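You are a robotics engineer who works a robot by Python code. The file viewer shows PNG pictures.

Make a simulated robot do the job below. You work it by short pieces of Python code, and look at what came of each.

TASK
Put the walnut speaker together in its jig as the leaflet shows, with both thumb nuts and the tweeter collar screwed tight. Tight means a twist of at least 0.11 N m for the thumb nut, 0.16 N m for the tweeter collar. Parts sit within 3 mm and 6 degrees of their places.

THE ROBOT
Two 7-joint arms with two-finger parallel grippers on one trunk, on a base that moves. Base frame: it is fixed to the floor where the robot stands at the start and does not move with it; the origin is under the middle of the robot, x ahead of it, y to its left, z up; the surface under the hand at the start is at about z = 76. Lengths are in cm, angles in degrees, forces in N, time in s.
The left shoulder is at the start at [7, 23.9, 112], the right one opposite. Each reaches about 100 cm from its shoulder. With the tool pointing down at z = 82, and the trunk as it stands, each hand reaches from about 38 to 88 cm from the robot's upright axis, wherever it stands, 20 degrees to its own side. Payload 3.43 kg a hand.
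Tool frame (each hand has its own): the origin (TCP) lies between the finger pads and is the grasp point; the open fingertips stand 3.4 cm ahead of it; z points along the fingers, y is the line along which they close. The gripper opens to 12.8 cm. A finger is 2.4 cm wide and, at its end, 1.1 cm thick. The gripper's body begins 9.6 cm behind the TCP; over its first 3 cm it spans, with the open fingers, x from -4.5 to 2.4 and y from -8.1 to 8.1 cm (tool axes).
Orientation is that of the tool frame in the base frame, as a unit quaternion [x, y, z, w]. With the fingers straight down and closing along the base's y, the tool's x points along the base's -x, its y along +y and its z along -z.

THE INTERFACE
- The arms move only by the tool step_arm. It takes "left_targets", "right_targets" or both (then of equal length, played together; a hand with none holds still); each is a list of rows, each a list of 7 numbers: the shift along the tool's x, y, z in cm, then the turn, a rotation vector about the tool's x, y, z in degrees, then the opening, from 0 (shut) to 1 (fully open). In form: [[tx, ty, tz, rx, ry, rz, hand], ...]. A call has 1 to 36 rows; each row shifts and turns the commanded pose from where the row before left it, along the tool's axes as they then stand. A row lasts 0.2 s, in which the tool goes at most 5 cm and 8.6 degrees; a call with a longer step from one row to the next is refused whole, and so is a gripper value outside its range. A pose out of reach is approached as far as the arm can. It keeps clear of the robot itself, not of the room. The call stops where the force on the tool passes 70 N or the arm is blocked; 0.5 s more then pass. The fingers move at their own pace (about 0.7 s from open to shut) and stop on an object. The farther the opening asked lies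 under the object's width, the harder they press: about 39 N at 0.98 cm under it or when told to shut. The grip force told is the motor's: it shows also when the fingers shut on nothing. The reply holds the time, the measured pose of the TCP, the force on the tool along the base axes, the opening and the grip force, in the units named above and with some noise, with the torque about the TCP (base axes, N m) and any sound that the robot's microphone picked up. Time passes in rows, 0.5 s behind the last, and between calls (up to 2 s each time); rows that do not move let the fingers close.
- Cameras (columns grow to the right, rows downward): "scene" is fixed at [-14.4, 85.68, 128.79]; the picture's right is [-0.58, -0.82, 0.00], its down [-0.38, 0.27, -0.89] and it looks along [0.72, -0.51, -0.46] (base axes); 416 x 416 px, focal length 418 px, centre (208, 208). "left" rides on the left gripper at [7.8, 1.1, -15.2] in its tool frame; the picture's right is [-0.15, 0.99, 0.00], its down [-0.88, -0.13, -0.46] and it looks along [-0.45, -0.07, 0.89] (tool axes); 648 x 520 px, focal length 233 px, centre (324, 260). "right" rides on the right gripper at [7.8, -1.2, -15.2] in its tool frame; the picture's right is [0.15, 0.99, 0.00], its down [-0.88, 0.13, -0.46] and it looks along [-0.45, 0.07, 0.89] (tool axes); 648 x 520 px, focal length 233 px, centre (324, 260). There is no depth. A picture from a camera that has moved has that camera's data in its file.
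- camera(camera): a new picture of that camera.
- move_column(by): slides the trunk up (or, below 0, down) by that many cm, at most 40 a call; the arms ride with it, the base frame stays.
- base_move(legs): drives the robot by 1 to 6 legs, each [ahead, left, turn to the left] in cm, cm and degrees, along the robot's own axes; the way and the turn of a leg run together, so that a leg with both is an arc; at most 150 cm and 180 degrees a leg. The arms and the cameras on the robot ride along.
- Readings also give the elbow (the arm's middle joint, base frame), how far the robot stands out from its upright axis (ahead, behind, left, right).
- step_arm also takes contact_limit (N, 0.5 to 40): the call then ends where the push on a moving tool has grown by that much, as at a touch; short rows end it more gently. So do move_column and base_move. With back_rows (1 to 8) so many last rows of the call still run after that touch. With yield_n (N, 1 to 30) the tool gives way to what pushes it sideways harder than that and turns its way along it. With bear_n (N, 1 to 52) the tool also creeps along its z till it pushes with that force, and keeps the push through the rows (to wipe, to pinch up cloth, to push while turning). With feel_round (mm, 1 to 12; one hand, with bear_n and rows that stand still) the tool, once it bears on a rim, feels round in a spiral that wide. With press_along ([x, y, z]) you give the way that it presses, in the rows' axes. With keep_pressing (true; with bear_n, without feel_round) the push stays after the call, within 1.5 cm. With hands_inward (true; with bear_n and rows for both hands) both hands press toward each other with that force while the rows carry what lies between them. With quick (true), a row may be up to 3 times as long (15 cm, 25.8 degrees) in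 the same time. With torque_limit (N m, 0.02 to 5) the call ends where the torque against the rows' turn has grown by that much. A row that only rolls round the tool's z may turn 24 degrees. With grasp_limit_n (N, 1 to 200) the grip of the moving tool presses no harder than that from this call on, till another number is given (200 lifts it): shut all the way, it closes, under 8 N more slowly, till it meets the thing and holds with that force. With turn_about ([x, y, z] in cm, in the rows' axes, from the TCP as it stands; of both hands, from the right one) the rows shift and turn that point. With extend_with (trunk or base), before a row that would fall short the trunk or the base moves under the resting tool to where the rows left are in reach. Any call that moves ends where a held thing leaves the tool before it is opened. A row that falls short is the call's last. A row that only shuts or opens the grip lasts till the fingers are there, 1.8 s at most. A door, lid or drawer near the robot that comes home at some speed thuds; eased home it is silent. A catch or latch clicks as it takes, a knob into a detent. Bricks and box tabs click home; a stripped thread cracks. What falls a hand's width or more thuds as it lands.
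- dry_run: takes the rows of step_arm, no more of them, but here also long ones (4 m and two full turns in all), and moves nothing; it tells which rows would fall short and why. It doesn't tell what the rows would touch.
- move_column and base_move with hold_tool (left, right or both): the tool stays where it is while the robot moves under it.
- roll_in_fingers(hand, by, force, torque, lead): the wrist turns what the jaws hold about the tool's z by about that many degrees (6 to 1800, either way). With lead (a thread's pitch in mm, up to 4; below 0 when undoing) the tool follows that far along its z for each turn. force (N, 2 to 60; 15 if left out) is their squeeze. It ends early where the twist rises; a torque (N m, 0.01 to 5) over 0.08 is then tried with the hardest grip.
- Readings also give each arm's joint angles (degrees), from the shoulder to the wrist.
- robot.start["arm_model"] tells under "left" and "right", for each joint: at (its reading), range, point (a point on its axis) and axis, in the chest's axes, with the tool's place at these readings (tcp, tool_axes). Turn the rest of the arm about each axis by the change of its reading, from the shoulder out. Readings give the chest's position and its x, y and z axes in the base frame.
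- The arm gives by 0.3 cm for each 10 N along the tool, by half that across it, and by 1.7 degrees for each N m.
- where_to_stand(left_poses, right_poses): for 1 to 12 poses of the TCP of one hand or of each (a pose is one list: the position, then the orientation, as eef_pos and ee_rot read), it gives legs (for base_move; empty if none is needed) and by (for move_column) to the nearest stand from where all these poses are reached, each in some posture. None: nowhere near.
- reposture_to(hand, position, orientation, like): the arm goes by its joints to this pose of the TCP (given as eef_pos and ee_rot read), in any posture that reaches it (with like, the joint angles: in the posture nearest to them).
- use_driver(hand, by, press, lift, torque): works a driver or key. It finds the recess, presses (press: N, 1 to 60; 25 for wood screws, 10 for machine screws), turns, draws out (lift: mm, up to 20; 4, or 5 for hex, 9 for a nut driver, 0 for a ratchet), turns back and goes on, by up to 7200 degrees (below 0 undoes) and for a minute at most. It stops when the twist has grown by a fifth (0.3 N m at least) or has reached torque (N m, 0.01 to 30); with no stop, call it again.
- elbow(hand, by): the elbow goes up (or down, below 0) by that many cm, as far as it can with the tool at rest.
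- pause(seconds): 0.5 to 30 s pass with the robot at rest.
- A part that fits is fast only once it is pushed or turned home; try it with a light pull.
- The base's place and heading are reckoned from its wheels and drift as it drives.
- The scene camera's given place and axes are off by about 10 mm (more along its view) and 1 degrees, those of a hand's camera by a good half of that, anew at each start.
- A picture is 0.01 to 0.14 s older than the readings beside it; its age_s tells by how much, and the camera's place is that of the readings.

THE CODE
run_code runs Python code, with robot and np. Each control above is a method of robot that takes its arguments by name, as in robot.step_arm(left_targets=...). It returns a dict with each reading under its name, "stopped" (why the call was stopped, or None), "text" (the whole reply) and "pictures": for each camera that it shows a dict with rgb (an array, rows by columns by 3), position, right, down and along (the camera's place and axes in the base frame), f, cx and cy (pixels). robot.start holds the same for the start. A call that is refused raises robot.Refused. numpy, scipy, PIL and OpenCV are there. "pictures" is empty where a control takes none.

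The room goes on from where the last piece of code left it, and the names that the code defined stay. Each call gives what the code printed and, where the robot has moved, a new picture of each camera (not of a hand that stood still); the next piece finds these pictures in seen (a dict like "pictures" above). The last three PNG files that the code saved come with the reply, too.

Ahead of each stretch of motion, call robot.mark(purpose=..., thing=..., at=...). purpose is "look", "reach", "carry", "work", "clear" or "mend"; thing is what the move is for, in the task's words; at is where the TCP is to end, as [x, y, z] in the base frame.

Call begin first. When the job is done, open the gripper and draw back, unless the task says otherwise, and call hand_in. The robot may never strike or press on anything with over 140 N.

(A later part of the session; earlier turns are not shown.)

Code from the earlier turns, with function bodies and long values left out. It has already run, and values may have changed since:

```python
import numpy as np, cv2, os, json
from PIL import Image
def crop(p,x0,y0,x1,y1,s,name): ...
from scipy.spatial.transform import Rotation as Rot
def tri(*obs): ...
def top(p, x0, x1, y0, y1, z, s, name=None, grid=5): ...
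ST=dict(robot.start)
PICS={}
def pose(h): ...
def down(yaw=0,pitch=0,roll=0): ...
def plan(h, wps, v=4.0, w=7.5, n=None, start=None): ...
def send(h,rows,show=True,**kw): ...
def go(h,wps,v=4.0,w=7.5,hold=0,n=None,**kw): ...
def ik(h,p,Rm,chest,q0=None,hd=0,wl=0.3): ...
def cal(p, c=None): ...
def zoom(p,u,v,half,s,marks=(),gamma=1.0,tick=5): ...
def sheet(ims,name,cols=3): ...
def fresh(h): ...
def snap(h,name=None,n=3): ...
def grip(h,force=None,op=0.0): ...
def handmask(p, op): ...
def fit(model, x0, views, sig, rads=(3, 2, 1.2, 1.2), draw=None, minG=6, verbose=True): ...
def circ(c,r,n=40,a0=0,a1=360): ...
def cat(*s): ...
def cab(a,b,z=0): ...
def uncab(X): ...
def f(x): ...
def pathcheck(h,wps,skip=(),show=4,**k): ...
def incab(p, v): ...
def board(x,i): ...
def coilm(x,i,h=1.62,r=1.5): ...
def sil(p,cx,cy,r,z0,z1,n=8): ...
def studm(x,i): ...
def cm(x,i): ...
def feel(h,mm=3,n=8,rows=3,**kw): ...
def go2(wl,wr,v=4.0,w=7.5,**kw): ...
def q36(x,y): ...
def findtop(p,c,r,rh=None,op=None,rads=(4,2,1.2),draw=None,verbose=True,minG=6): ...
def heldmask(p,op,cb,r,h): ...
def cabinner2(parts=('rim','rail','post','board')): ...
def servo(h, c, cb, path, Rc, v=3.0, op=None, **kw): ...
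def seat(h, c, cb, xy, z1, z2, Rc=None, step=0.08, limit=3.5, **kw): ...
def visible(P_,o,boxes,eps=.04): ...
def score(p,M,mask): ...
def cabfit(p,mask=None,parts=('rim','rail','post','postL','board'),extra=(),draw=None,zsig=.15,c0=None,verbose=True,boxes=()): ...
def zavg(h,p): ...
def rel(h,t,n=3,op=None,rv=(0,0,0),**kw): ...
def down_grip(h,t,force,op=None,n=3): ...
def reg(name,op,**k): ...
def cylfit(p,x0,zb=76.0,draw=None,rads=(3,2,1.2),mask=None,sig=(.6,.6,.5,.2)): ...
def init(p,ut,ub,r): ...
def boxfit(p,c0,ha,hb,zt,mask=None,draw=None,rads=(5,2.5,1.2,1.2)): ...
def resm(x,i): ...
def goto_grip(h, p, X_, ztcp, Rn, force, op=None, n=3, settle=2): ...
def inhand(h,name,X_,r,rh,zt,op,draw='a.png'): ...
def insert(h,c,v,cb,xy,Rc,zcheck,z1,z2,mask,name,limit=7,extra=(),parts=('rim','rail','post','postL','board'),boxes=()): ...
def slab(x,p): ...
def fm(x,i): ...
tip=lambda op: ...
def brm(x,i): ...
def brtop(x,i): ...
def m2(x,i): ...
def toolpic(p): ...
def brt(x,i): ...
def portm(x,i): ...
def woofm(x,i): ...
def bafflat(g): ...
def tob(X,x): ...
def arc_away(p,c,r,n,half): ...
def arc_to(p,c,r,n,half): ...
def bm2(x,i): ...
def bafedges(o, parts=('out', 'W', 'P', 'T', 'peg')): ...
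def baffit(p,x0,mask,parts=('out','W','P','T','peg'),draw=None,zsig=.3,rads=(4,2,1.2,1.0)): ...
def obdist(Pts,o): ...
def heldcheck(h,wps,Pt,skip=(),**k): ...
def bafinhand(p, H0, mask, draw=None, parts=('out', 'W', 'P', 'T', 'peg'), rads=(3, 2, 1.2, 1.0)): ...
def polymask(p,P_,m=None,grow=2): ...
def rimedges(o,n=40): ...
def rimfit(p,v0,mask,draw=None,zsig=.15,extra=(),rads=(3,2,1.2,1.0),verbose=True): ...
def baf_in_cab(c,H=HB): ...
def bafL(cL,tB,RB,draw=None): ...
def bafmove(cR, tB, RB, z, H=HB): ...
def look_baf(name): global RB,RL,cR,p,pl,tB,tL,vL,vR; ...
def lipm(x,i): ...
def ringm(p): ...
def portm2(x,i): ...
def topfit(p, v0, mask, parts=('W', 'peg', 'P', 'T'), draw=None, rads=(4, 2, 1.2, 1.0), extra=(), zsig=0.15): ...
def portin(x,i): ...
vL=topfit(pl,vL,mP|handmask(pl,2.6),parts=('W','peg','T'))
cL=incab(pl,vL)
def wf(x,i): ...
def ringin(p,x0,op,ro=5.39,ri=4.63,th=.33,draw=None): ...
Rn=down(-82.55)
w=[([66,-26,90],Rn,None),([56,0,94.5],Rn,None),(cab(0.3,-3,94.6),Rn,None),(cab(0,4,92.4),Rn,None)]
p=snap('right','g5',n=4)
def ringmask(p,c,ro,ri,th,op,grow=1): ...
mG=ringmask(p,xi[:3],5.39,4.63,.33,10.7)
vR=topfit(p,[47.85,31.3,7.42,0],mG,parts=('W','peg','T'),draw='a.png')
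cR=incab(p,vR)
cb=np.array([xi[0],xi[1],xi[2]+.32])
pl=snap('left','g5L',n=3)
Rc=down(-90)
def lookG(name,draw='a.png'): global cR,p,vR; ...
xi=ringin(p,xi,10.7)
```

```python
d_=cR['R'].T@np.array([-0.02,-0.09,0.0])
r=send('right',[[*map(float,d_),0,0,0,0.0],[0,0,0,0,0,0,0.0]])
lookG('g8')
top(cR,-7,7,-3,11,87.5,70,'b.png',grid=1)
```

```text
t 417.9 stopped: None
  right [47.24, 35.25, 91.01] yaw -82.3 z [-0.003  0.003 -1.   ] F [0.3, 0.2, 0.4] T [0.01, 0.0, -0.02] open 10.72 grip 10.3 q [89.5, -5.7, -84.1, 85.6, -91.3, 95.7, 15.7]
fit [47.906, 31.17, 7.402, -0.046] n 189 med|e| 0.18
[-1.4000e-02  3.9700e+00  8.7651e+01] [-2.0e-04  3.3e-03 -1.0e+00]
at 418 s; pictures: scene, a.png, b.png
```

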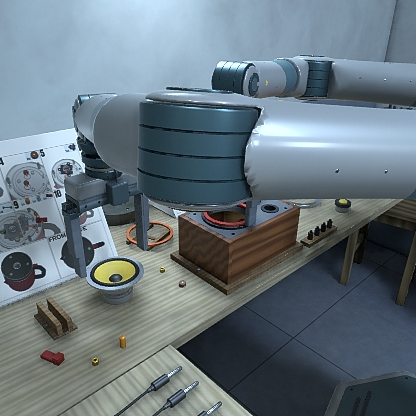

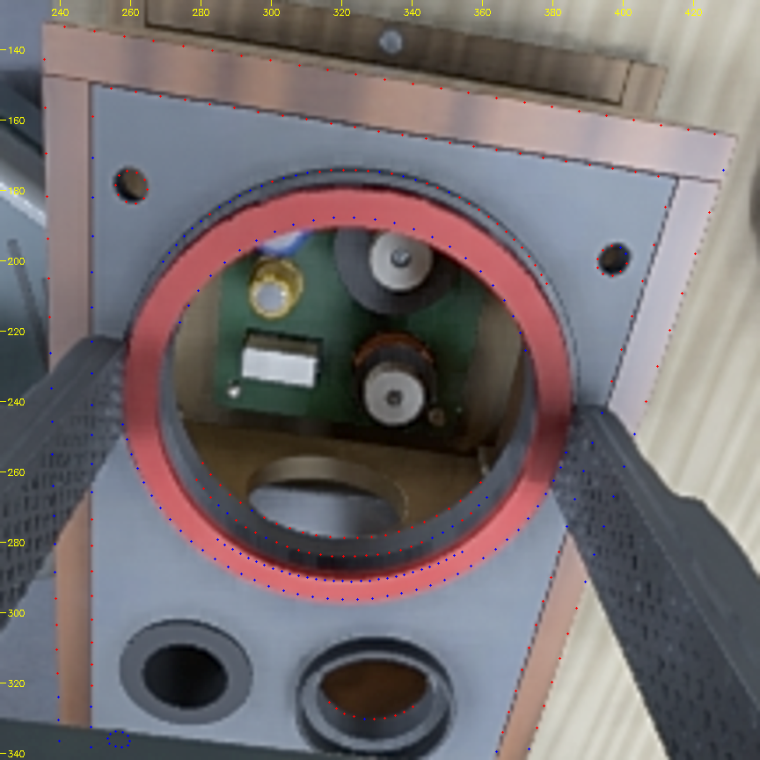

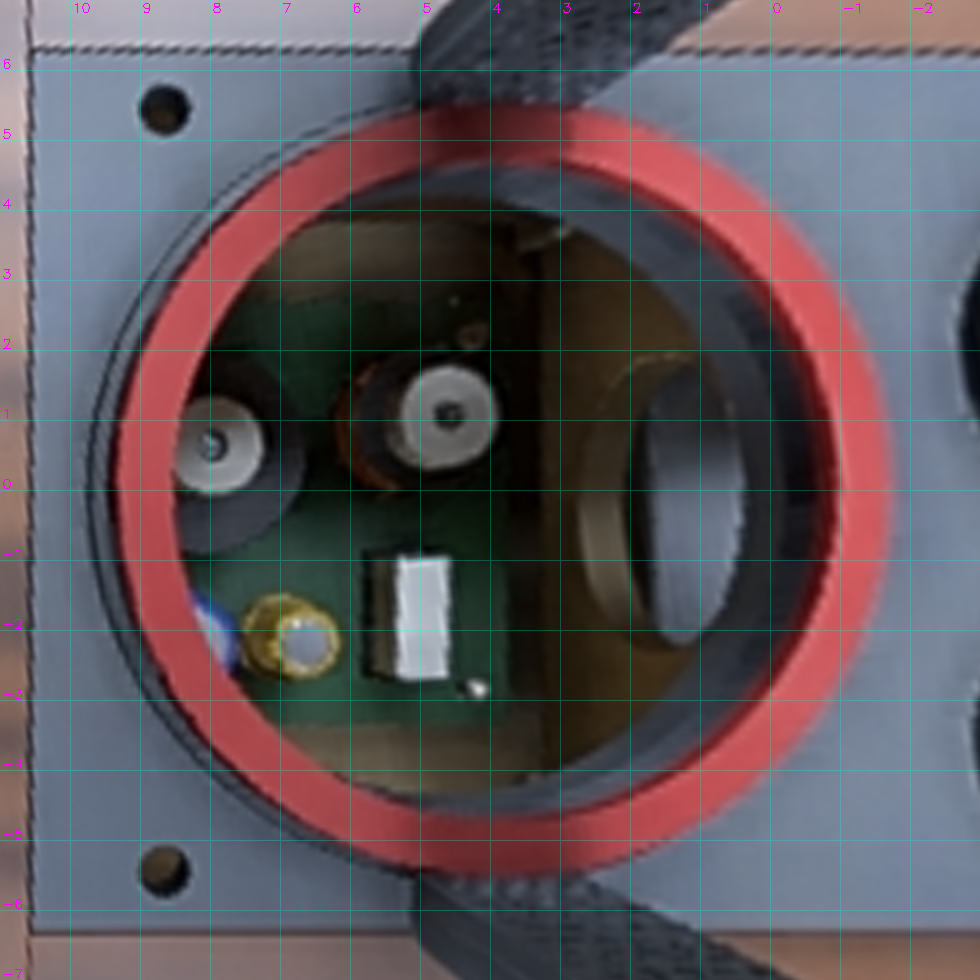

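```python
o=11.4/12.8
r=send('right',[[0,0,0,0,0,0,o]]*3);print([l for l in r['text'].split('\n') if 'heard' in l])
p=snap('right','g9',n=4);vR=topfit(p,vR,mG,parts=('peg','T'));cR=incab(p,vR)
xg=fit(ringm(cR),[0,4,87.25,5.39,4.63,.3],[(cR,handmask(p,11.4))],[.3,.3,.5,.001,.01,.01],minG=4,rads=(3,2,1.2,.8),draw='a.png')
pl=snap('left','g9L',n=3);crop(pl,450,120,648,340,5,'c.png')
```

```text
t 418.9 stopped: None
  right [47.27, 35.22, 91.0] yaw -82.3 z [-0.002  0.001 -1.   ] F [-0.7, -0.5, -0.2] T [-0.01, -0.01, -0.01] open 11.43 grip 0.1 q [89.5, -5.7, -84.1, 85.5, -91.2, 95.8, 15.7]
[]
fit [47.919, 31.171, 7.395, -0.065] n 124 med|e| 0.21
fit [-0.023, 3.935, 87.213, 5.39, 4.649, -0.003] n 156 med|e| 0.07
at 419 s; pictures: scene, right, a.png, c.png
```

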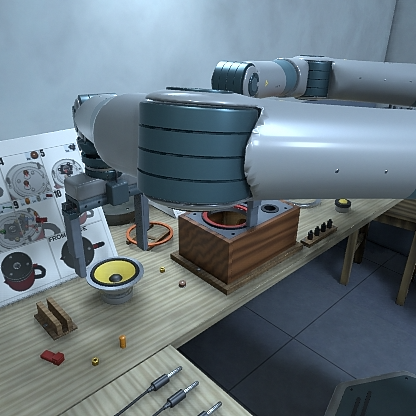

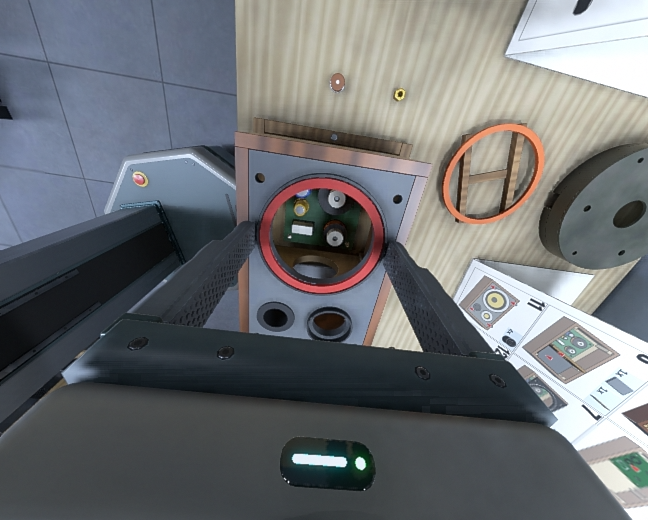

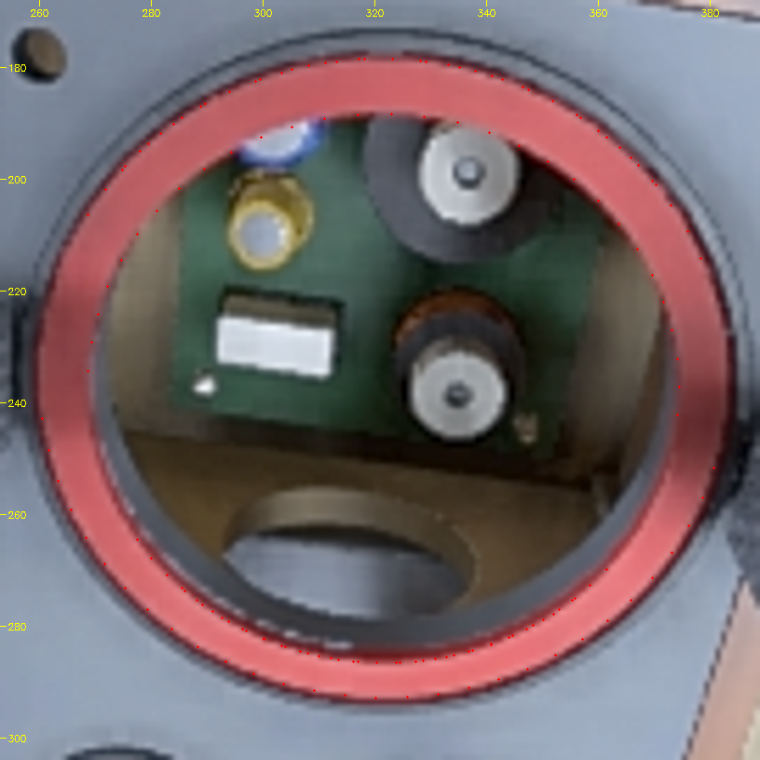

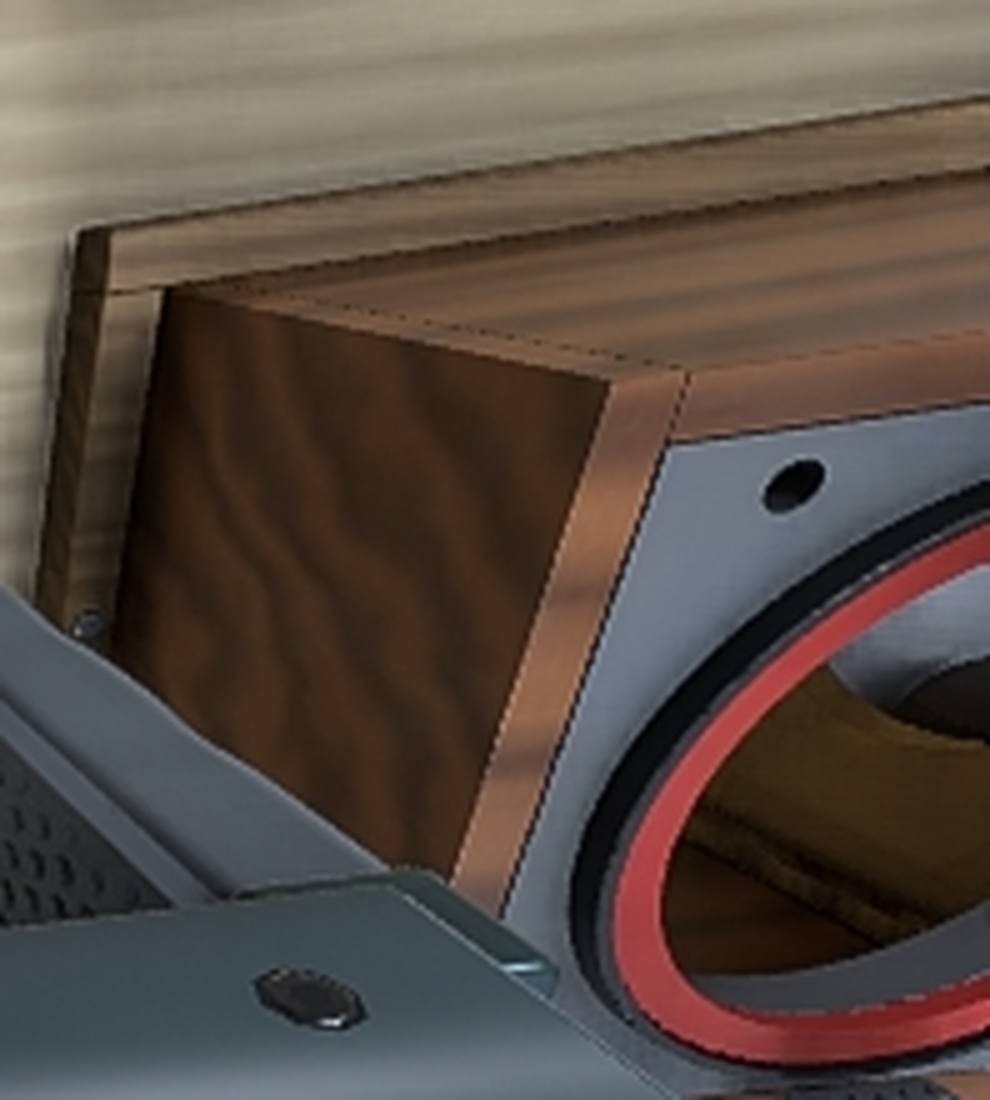

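```python
robot.mark(purpose='work',thing='gasket',at=cab(0,4,90.6).round(1).tolist())
o=8.1/12.8
rows=[[0,0,-.15,0,0,0,9.6/12.8],[0,0,0,0,0,0,o],[0,0,0,0,0,0,o]]+[[0,0,.12,0,0,0,o]]*9
r=send('right',rows,contact_limit=9);print([l for l in r['text'].split('\n') if 'heard' in l])
p=snap('right','g10',n=4);vR=topfit(p,vR,mG|handmask(p,8.1),parts=('peg','T'));cR=incab(p,vR);print(cR['tcp'])
# tweeter, from earlier pictures
VT=[incab(cal(PICS['ba1']),[0,0,0,0]),incab(cal(PICS['ba0']),[0,0,0,0]),incab(cal(PICS['ba4']),[0,0,0,0])]
sheet([zoom(VT[1],108,127,36,8),zoom(VT[2],42,122,48,6),zoom(cal(PICS['po7']),607,175,36,8),zoom(cal(PICS['f7']),552,282,36,8)],'a.png',2)
S=snap('scene',n=4);Image.fromarray(zoom(S,320,215,45,12,tick=10)).save('b.png')
```

```text
t 423.4 stopped: stopped in row 11 (right hand): the force on the tool changed by as much as was asked; the commanded pose now lies on the row's line, as far along as the tool got
  right [47.37, 35.07, 90.83] yaw -82.3 z [-0.002  0.001 -1.   ] F [0.3, 1.2, 0.1] T [0.0, -0.02, -0.02] open 8.13 grip 0.0 q [89.4, -5.7, -84.3, 85.6, -91.4, 95.5, 15.6]
[]
fit [47.92, 31.175, 7.414, 0.056] n 85 med|e| 0.23
[6.59051485e-03 3.86065748e+00 9.07812752e+01]
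at 423 s; pictures: scene, right, a.png, b.png
```

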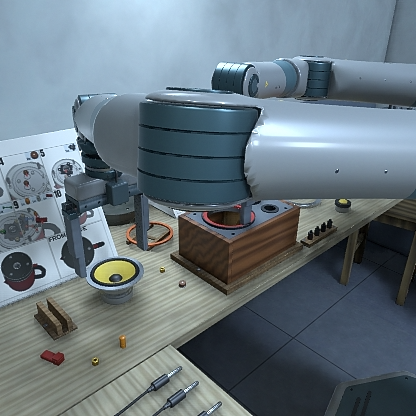

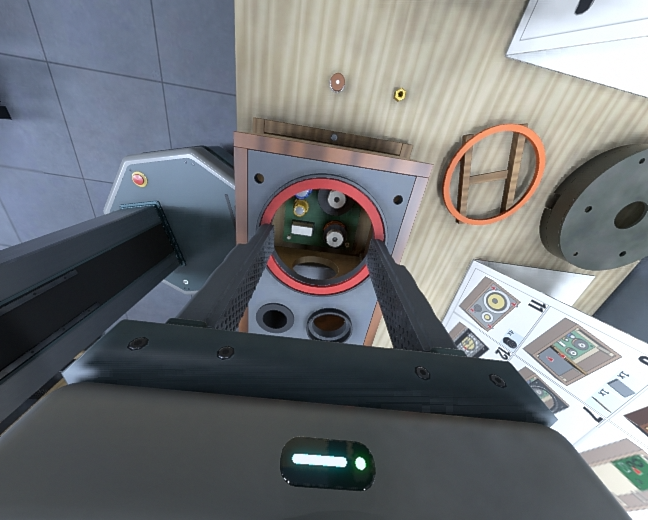

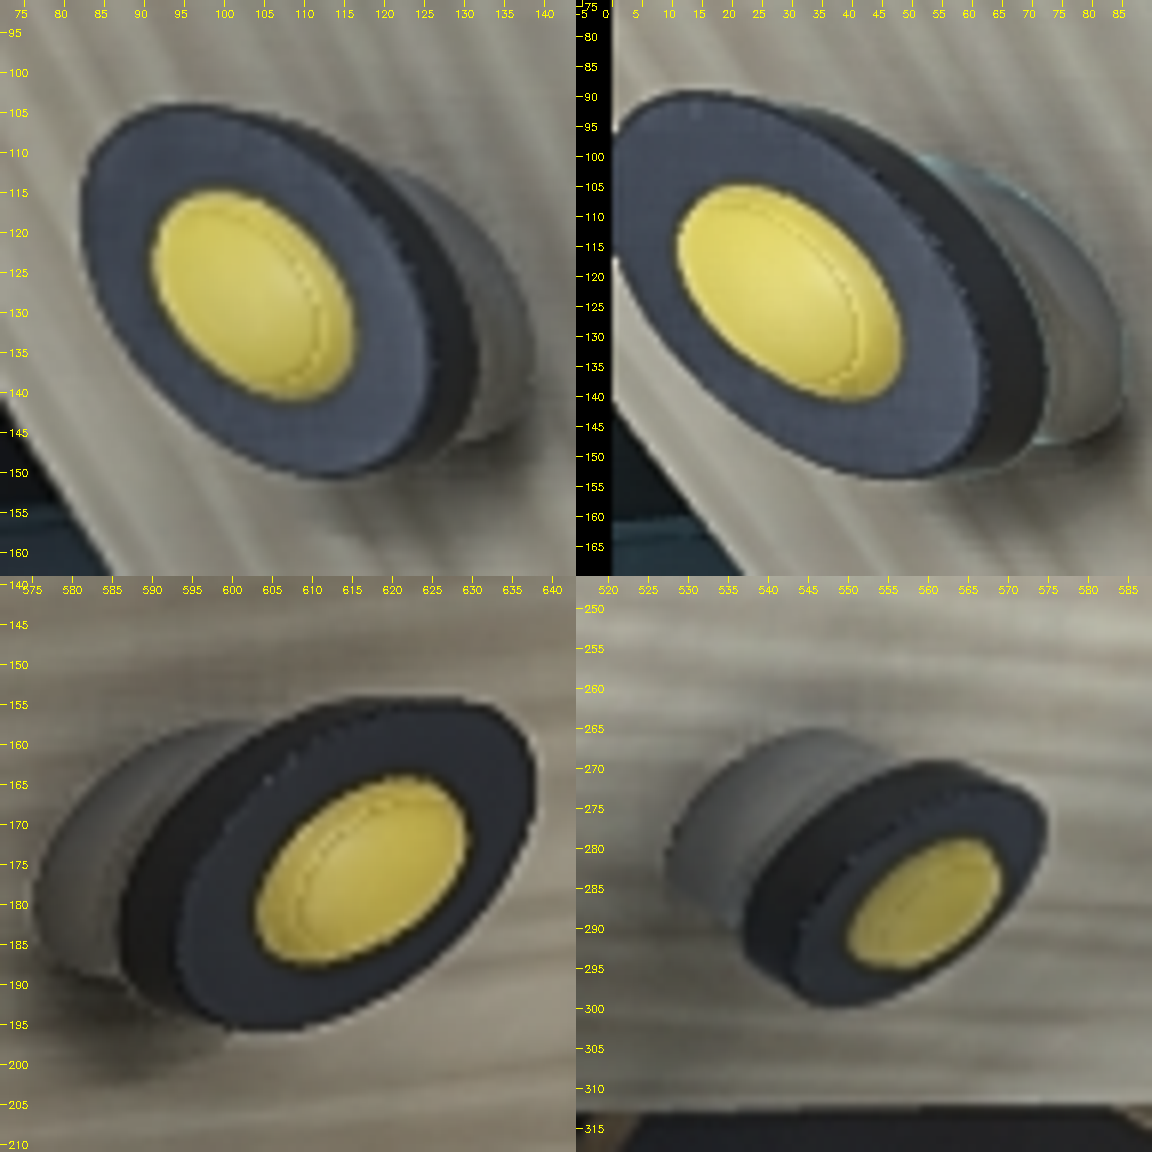

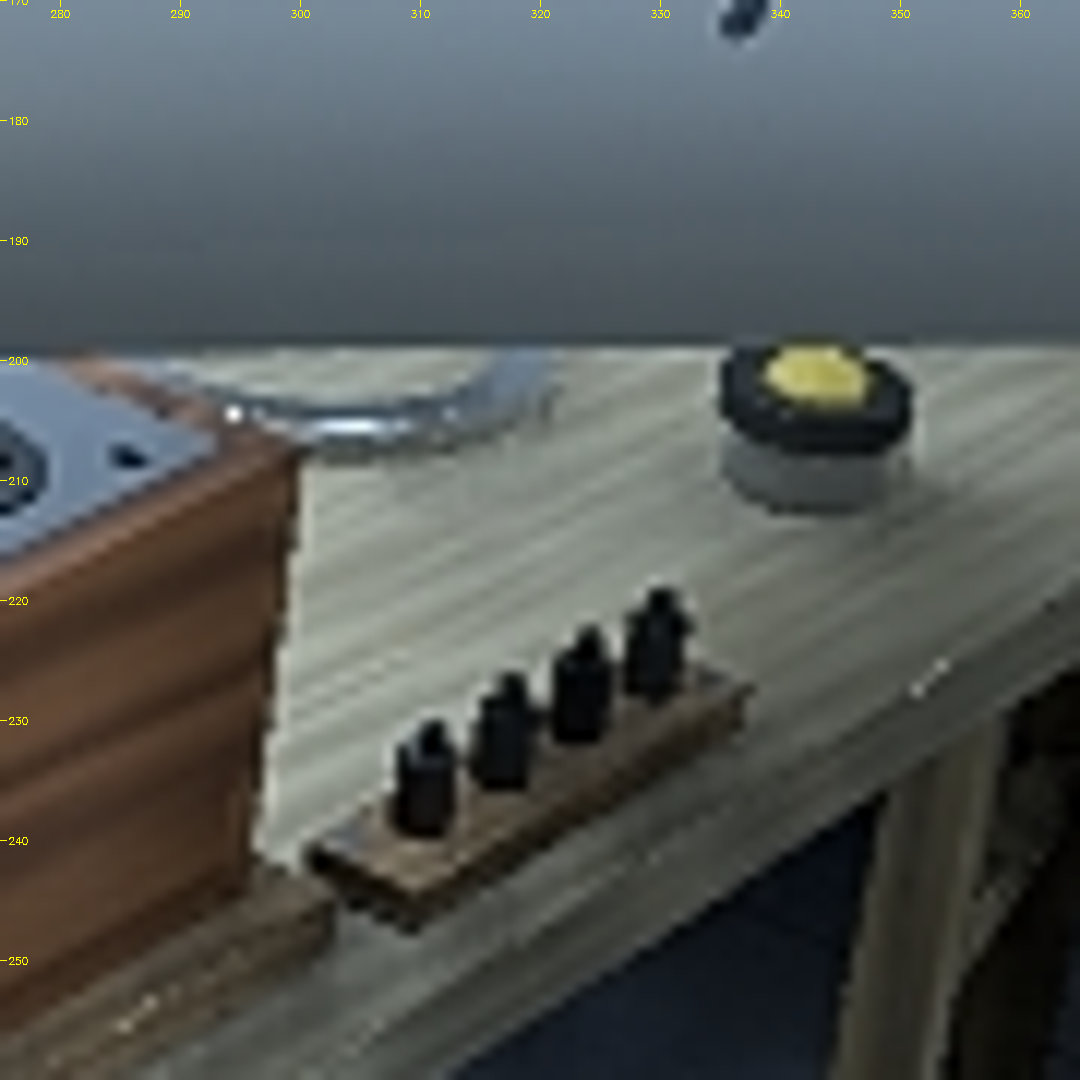

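```python
VT=[cal(PICS['ba0']),cal(PICS['ba4']),cal(PICS['po7']),cal(PICS['f7'])]
X,e=tri((VT[0],103.8,127.5),(VT[1],30,122.3),(VT[2],615.5,175),(VT[3],558.5,286));print(X,e)
def twm(x,i):
    p_=VT[i];a,b,zt,rf,th,rb,ry=x[:7]
    if i>=1: a,b=a+x[5+2*i],b+x[6+2*i]
    return cat(arc_away(p_,(a,b,zt),rf,20,88),arc_to(p_,(a,b,zt),rf,14,70),arc_to(p_,(a,b,zt-th),rf,14,80),arc_to(p_,(a,b,76.0),rb,12,70),arc_to(p_,(a,b,zt),ry,12,80))
xt=fit(twm,[X[0],X[1],X[2]-.15,2.15,.75,1.75,1.2,0,0,0,0,0,0],[(p_,None) for p_ in VT],[.5,.5,.5,.2,.2,.2,.2]+[.2]*6,draw='a.png',minG=3,rads=(4,3,2,1.2,1))
VB=[incab(cal(PICS['g9']),[47.919,31.171,7.395,-0.065]),incab(cal(PICS['ba8']),[47.83,31.373,7.387,0.0]),incab(cal(PICS['po7']),[47.659,31.19,7.389,-0.095])]
def bossm(x,i):
    p_=VB[i];a,b,ri,ro,h,z0=x
    return cat(arc_away(p_,(a,b,z0+h),ro,20,80),arc_away(p_,(a,b,z0+h),ri,20,60),arc_away(p_,(a,b,z0),ri,14,50),arc_to(p_,(a,b,z0),ro,14,60),arc_to(p_,(a,b,z0+h),ro,14,50),arc_to(p_,(a,b,z0+h),ri,14,60))
xbo=fit(bossm,[2.2,-5.6,2.2,2.42,.75,86.87],[(p_,None) for p_ in VB],[.1,.1,.2,.2,.3,.02],draw='b.png',minG=3,rads=(2,1.2,1))
```

```text
[48.56 -6.89 78.61] [array([-1.6,  0.2]), array([ 1. , -0.1]), array([ 0.3, -0.5]), array([-0.4, -0.4])]
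fit [48.741, -6.949, 78.618, 2.141, 0.918, 1.759, 1.209, -0.245, -0.005, -0.328, 0.015, -0.31, -0.255] n 274 med|e| 0.11
fit [2.198, -5.59, 2.292, 2.304, 0.641, 86.781] n 259 med|e| 0.20
at 423 s; pictures: a.png, b.png
```

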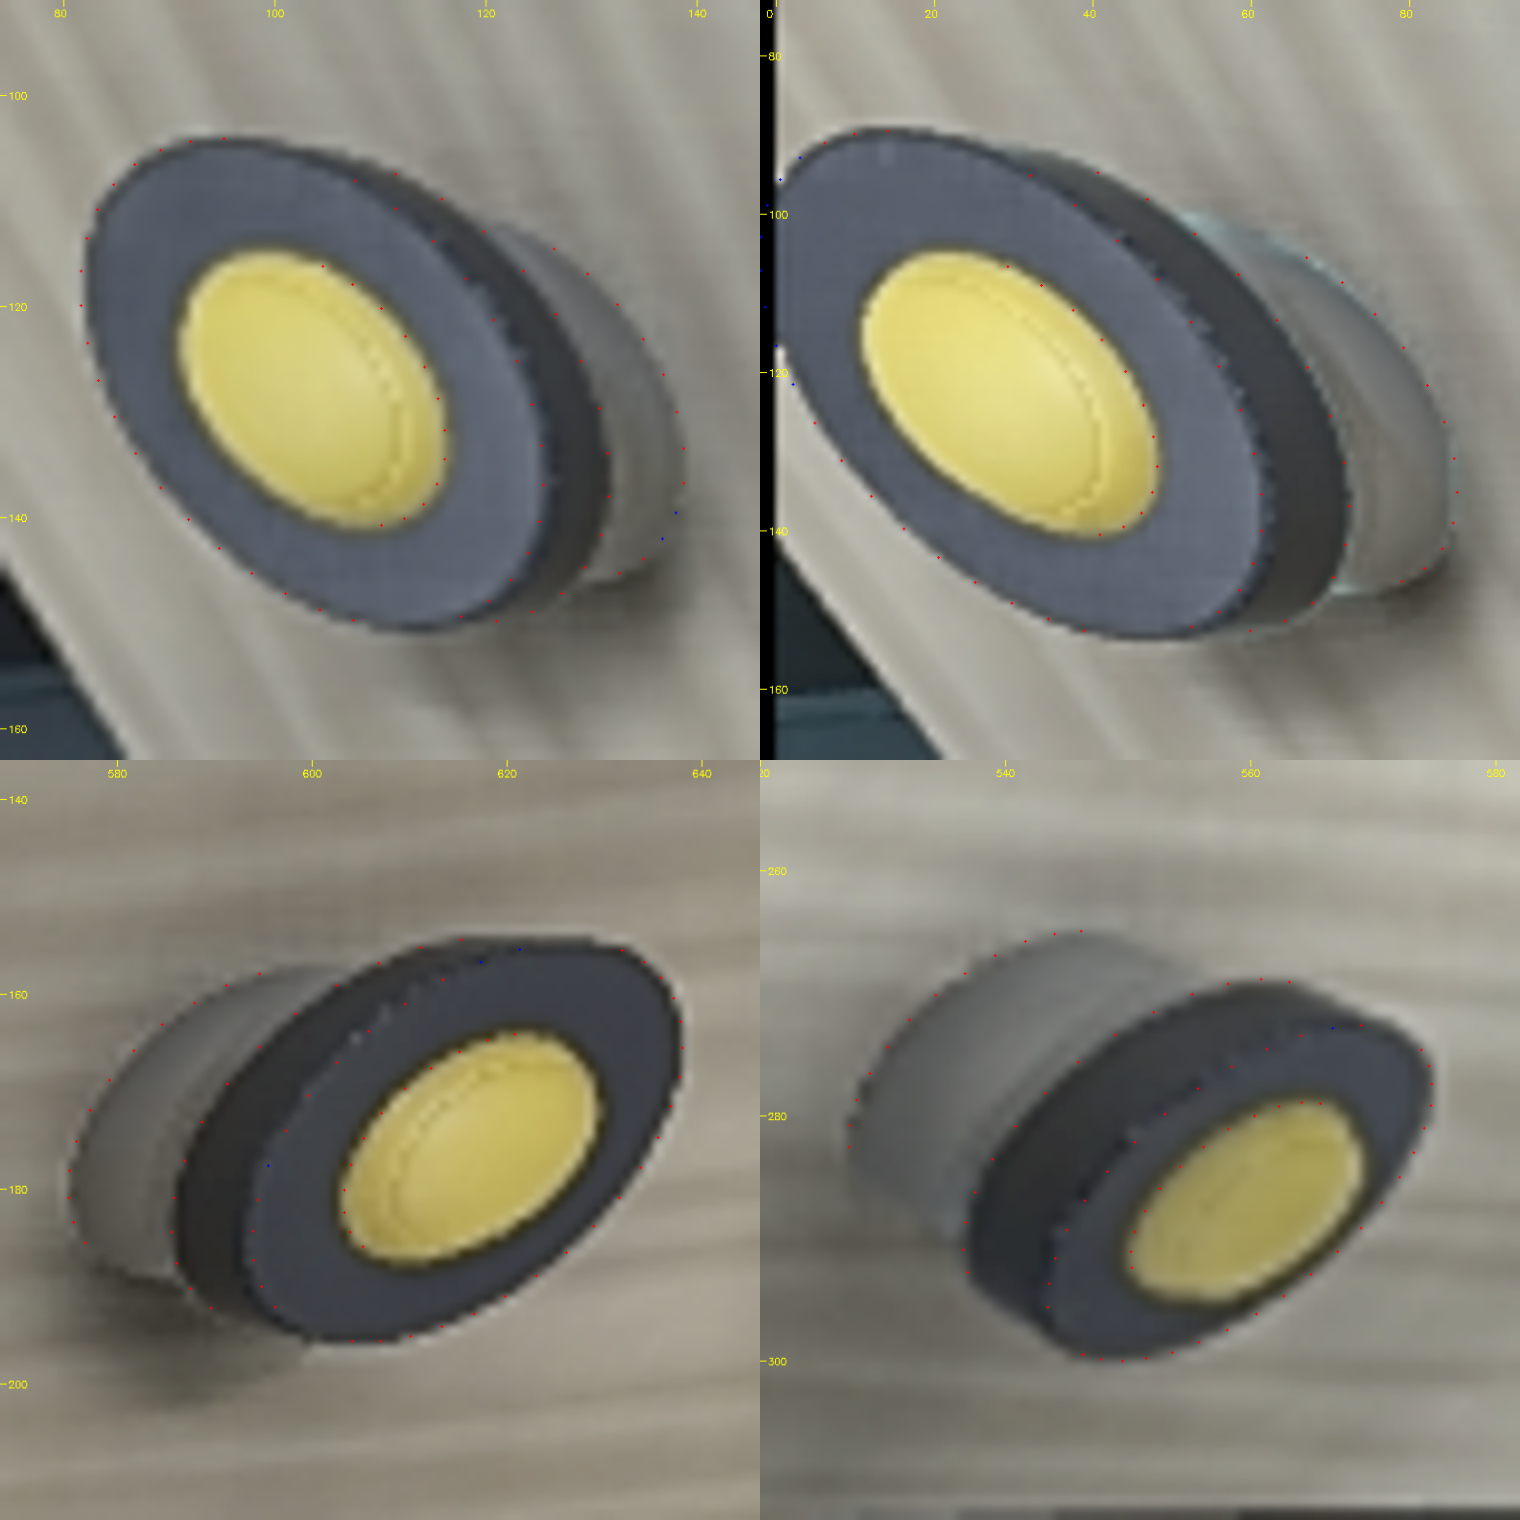

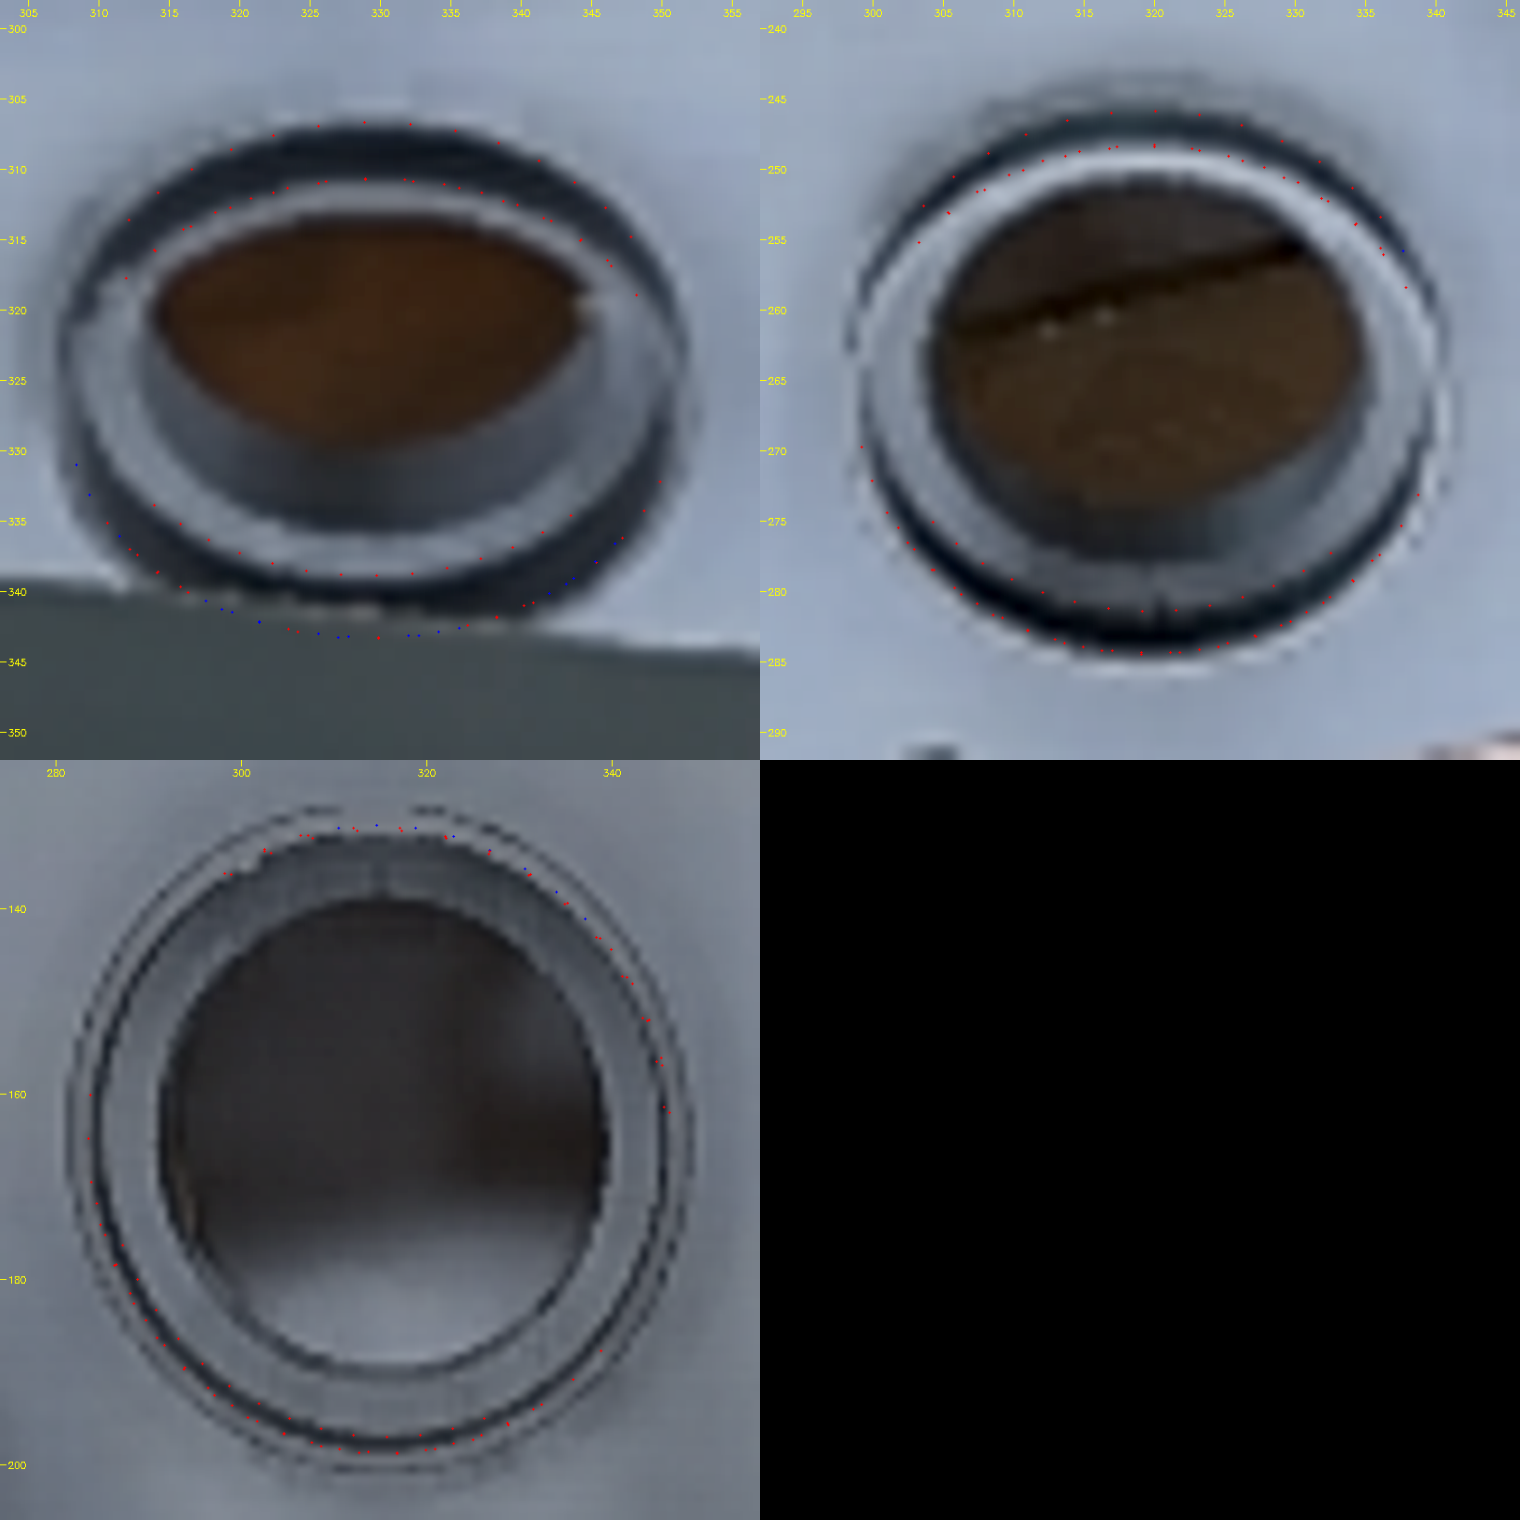

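```python
robot.mark(purpose='clear',thing='gasket',at=[48.5,-6.95,85.5])
p0,R0=fresh('right')
w=[(p0+[0,-0.3,3.3],R0,None),([48.3,17,94.3],down(-82.5),7),([48.5,-3,89.5],down(-82.5),6),([48.5,-6.95,85.5],down(-82.5),5.8)]
pathcheck('right',w);print(ik('right',[48.5,-6.95,81.6],down(-82.5),np.array(ST['chest position'])-[0,0,.7],hd=22.2,wl=.02,q0=[100,50,-99,130,-85,85,0]))
r=go('right',w,v=4)
p=snap('right','t0',n=4)
pl=snap('left','w1',n=4)
def woofin(p,x0,op,draw=None,sig=(.3,.3,.4,.01,.05,.05,2,2)):
    tp=toolpic(p);q={'position':tp['position']}
    def m(x,i):
        Rm=Rot.from_rotvec(np.radians([x[6],x[7],0])).as_matrix();rf,rs,ry=x[3:6]
        S_=cat(arc_away(q,(0,0,0),rf,40,100),arc_to(q,(0,0,0.15),rf,24,70),circ((0,0,0),rs,48),circ((0,0,0),ry,48))
        return S_[0]@Rm.T+x[:3],S_[1]@Rm.T
    return fit(m,x0,[(tp,handmask(p,op))],sig,minG=4,rads=(3,2,1.2,.8),draw=draw)
xw=woofin(pl,[0,0,6.0,5.39,4.56,3.85,0,0],12.05,draw='a.png',sig=(.3,.3,.4,.001,.2,.2,.01,.01));print(pl['tcp'],pl['R'][:,2],pl['tcp']+pl['R']@xw[:3])
```

```text
15 rows; ik 0.33 [ 130.   35. -147.  144.  -92.   46.   18.] right hand would fall short: row 15 (row 15: joint 4 at its end (1 is at the shoulder); short by 1.3 cm and 0.0 degrees; the last pose is in reach with the trunk moved by 5.0 cm; with extend_with the robot looks for a place from which the rows are in reach)
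    ((2.5, 'fing', 'cF'), 0, [47.0, 35.0, 92.0])
    ((4.1, 'fing', 'cF'), 1, [47.0, 35.0, 94.0])
    ((4.1, 'fing', 'cR'), 5, [48.0, 20.0, 94.0])
    ((4.2, 'fing', 'cN'), 4, [48.0, 25.0, 94.0])
(array([  88.,   52., -101.,  144., -100.,   83.,   17.]), 0.0, array([ 59., -39., 110.]))
t 428.5 stopped: None
  right [48.67, -6.03, 86.49] yaw -82.3 z [-0.002  0.001 -1.   ] F [-0.2, -0.3, -0.8] T [-0.01, 0.02, 0.01] open 5.8 grip 0.0 q [80.4, 50.6, -81.5, 144.3, -92.8, 95.5, 17.4]
fit [-0.009, 0.085, 6.044, 5.39, 4.566, 3.804, -0.0, -0.0] n 160 med|e| 0.06
[49.8805411  60.39497641 87.44596323] [ 0.00629449 -0.00125645 -0.9999794 ] [49.92102386 60.30231573 81.40263055]
at 428 s; pictures: scene, right, a.png
```

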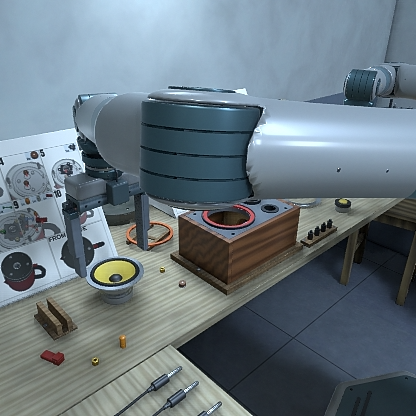

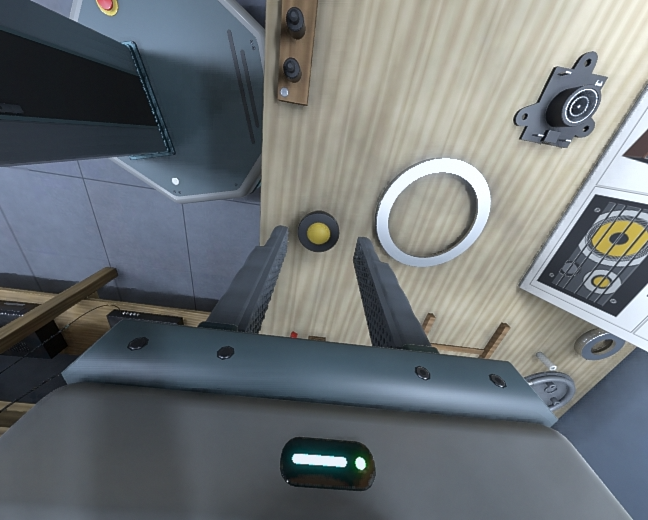

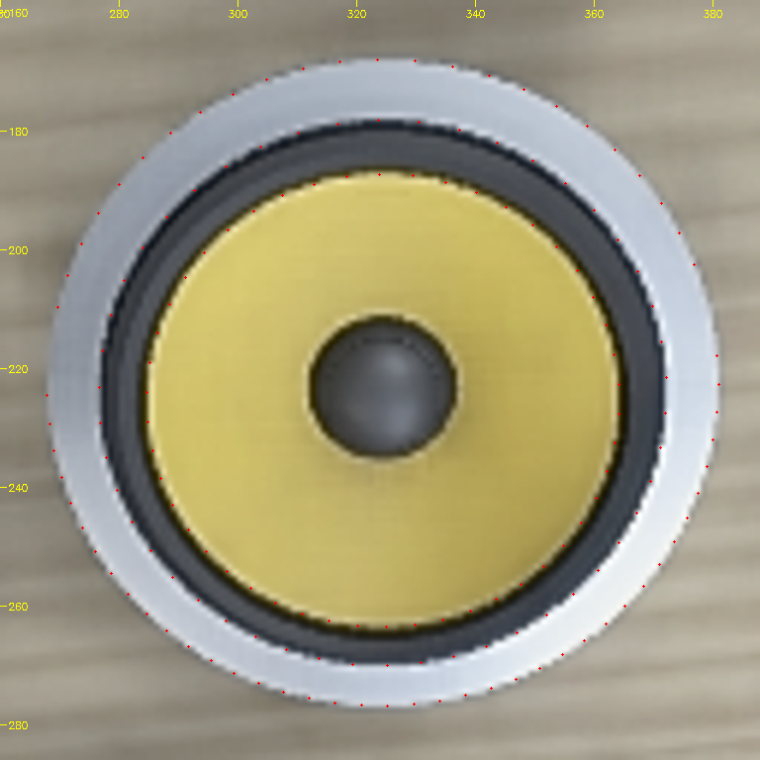

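```python
robot.mark(purpose='reach',thing='woofer',at=[49.9,60.3,84.3])
X=pl['tcp']+pl['R']@xw[:3]
rows,_,_=plan('left',[(X+[0,0,2.93],down(187.5),11.7)],v=1.2,n=5,start=(pl['tcp'],pl['R']))
r=send('left',rows)
pl=snap('left','w2',n=4);xw=woofin(pl,[0,0,2.93,5.39,4.566,3.804,0,0],11.7,sig=(.3,.3,.4,.001,.001,.001,.01,.01));print(pl['R'][:,2])
if abs(xw[2]-2.93)<.15 and np.hypot(*xw[:2])<.25:
    r=grip('left',26)
    pl=snap('left','w3',n=4);xw=woofin(pl,xw,10.6,draw='a.png',sig=(.3,.3,.4,.001,.001,.001,2,2))
```

```text
t 430.8 stopped: None
  left [49.9, 60.17, 84.47] yaw -172.5 z [-0.002 -0.    -1.   ] F [-0.6, 0.2, 0.2] T [0.02, 0.04, -0.02] open 11.75 grip 0.0 q [99.3, 52.7, -109.5, 90.1, -84.5, 78.0, 21.1]
fit [0.029, -0.127, 3.001, 5.39, 4.566, 3.804, -0.001, 0.0] n 157 med|e| 0.10
[-6.49608191e-04  2.29959840e-03 -9.99997145e-01]
t 431.6 stopped: None
  left [49.93, 60.2, 84.44] yaw -172.5 z [-0.004 -0.    -1.   ] F [-0.4, 0.9, 0.9] T [-0.03, -0.01, 0.0] open 10.71 grip 25.2 q [99.3, 52.6, -109.5, 89.9, -84.4, 78.0, 21.0]
fit [-0.01, 0.02, 2.955, 5.39, 4.566, 3.804, -0.313, 0.254] n 149 med|e| 0.08
at 432 s; pictures: scene, left, a.png
```

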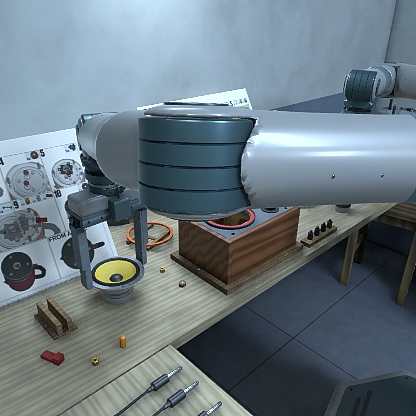

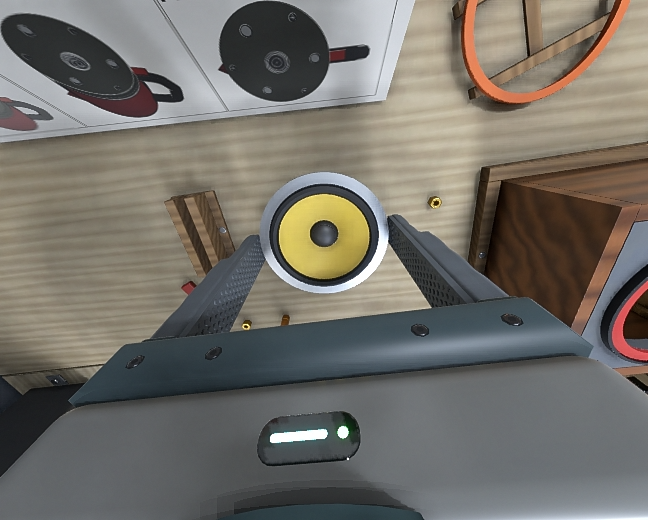

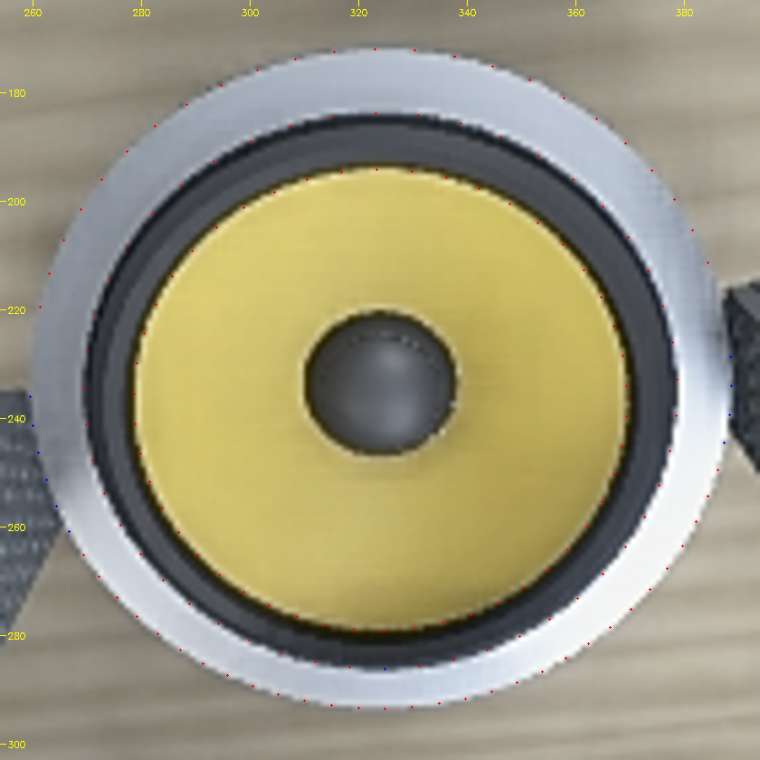

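```python
robot.mark(purpose='carry',thing='woofer',at=cab(0,4,90.9).round(1).tolist())
p0,R0=pose('left');r=go('left',[(p0+[0,0,2.5],R0,None)],v=1.2)
pl=snap('left','w4',n=4);xw=woofin(pl,xw,10.6,sig=(.3,.3,.4,.001,.001,.001,2,2))
Rn=down(187.45)
w=[(p0+[0,-1,8],Rn,None),(cab(3.6,19.5,98.0),Rn,None),(cab(0.8,8,98.3),Rn,None),(cab(0,4,96.3),Rn,None),(cab(0,4,93.4),Rn,None)]
Pt=np.vstack([circ((0,0,z),r_,16)[0] for z,r_ in((8.45,3),(6,3.3),(3.3,5.4))]);heldcheck('left',w,Pt,skip=('woofer','port'));pathcheck('left',w,skip=('woofer','port'))
rows,ps,Rs=plan('left',w,v=3.3);print(np.array([uncab(q)-[0,0,8.45] for q in ps]).round(1))
```

```text
t 432.9 stopped: None
  left [49.97, 60.16, 86.9] yaw -172.5 z [-0.004 -0.002 -1.   ] F [0.1, -0.5, -4.9] T [0.03, 0.03, 0.0] open 10.71 grip 24.7 q [101.2, 52.9, -108.5, 90.2, -83.3, 80.6, 20.9]
fit [-0.011, 0.019, 2.957, 5.39, 4.567, 3.804, -0.323, 0.252] n 149 med|e| 0.08
[('cL', (3.0, 6)), ('cN', (3.3, 10)), ('cF', (3.3, 10)), ('kleaf', (7.8, 0)), ('kstrut', (8.4, 0))]
11 rows; ik 0 [ 107.   39. -103.  117.  -79.   83.   60.] every row is in reach
    ((6.2, 'fing', 'cF'), 10, [47.0, 35.0, 93.0])
    ((7.1, 'fing', 'cF'), 9, [47.0, 35.0, 95.0])
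    ((8.1, 'fing', 'cL'), 6, [48.0, 43.0, 98.0])
    ((8.2, 'fing', 'cL'), 7, [48.0, 40.0, 98.0])
[[ 5.6 28.2 79.6]
 [ 5.6 27.9 82.1]
 [ 5.5 27.  84.9]
 [ 4.8 24.4 87.5]
 [ 4.  21.  89.3]
 [ 3.2 17.8 89.6]
 [ 2.3 14.4 89.8]
 [ 1.5 10.9 89.8]
 [ 0.7  7.5 89.8]
 [ 0.   4.1 88.2]
 [-0.   4.  86.3]
 [-0.   4.  85. ]]
at 433 s; pictures: scene, left
```

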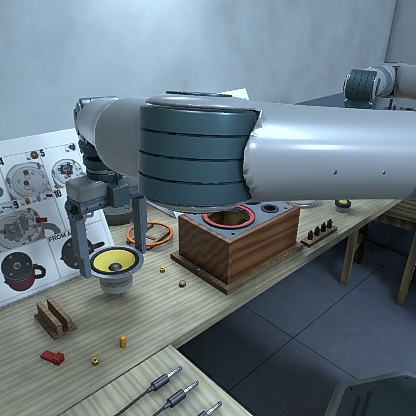

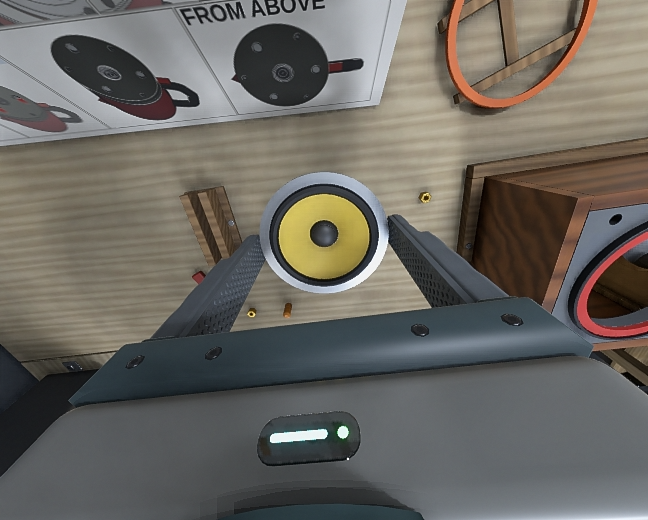

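```python
w=[(p0+[0,-1,8],Rn,None),(cab(3.6,19.5,98.0),Rn,None),(cab(0.8,8,98.2),Rn,None),(cab(0,4,96.8),Rn,None)]
r=go('left',w,v=3)
pl=snap('left','w5',n=4);xw=woofin(pl,xw,10.6,sig=(.3,.3,.4,.001,.001,.001,2,2))
mW=polymask(toolpic(pl),np.vstack([circ((0,0,z),r_,36)[0] for z,r_ in((8.45,3.1),(2.9,5.42),(3.3,5.42))]),handmask(pl,10.7),1)
def lookW(name,draw='a.png',rads=(4,2,1.2,1.0)):
    global pl,vL,cL
    pl=snap('left',name,n=4);q=incab(pl,vL)
    ex=[arc_to(q,(2.2,-5.6,86.87),2.38,14,50),circ((-3.59,-5.4,87.15),1.27,16)]
    vL=topfit(pl,vL,mW,parts=('peg','T'),extra=ex,draw=draw,rads=rads);cL=incab(pl,vL);print((cL['tcp']+cL['R']@cb).round(3),cL['R'][:,2].round(4))
cb=np.array([-0.01,0.02,2.96]);vL=np.array([47.62,31.2,7.47,0]);lookW('w5')
```

```text
t 435.9 stopped: None
  left [47.65, 35.32, 96.77] yaw -172.8 z [ 0.008  0.001 -1.   ] F [0.0, 0.1, -4.6] T [0.0, -0.01, 0.0] open 10.71 grip 25.1 q [111.6, 39.6, -103.3, 116.4, -75.4, 83.3, 59.3]
fit [-0.002, 0.019, 2.947, 5.39, 4.567, 3.804, -0.349, 0.193] n 150 med|e| 0.07
fit [47.526, 31.138, 7.55, -0.023] n 160 med|e| 0.22
[ 0.359  4.062 93.891] [ 0.0067  0.0046 -1.    ]
at 436 s; pictures: scene, left, a.png
```

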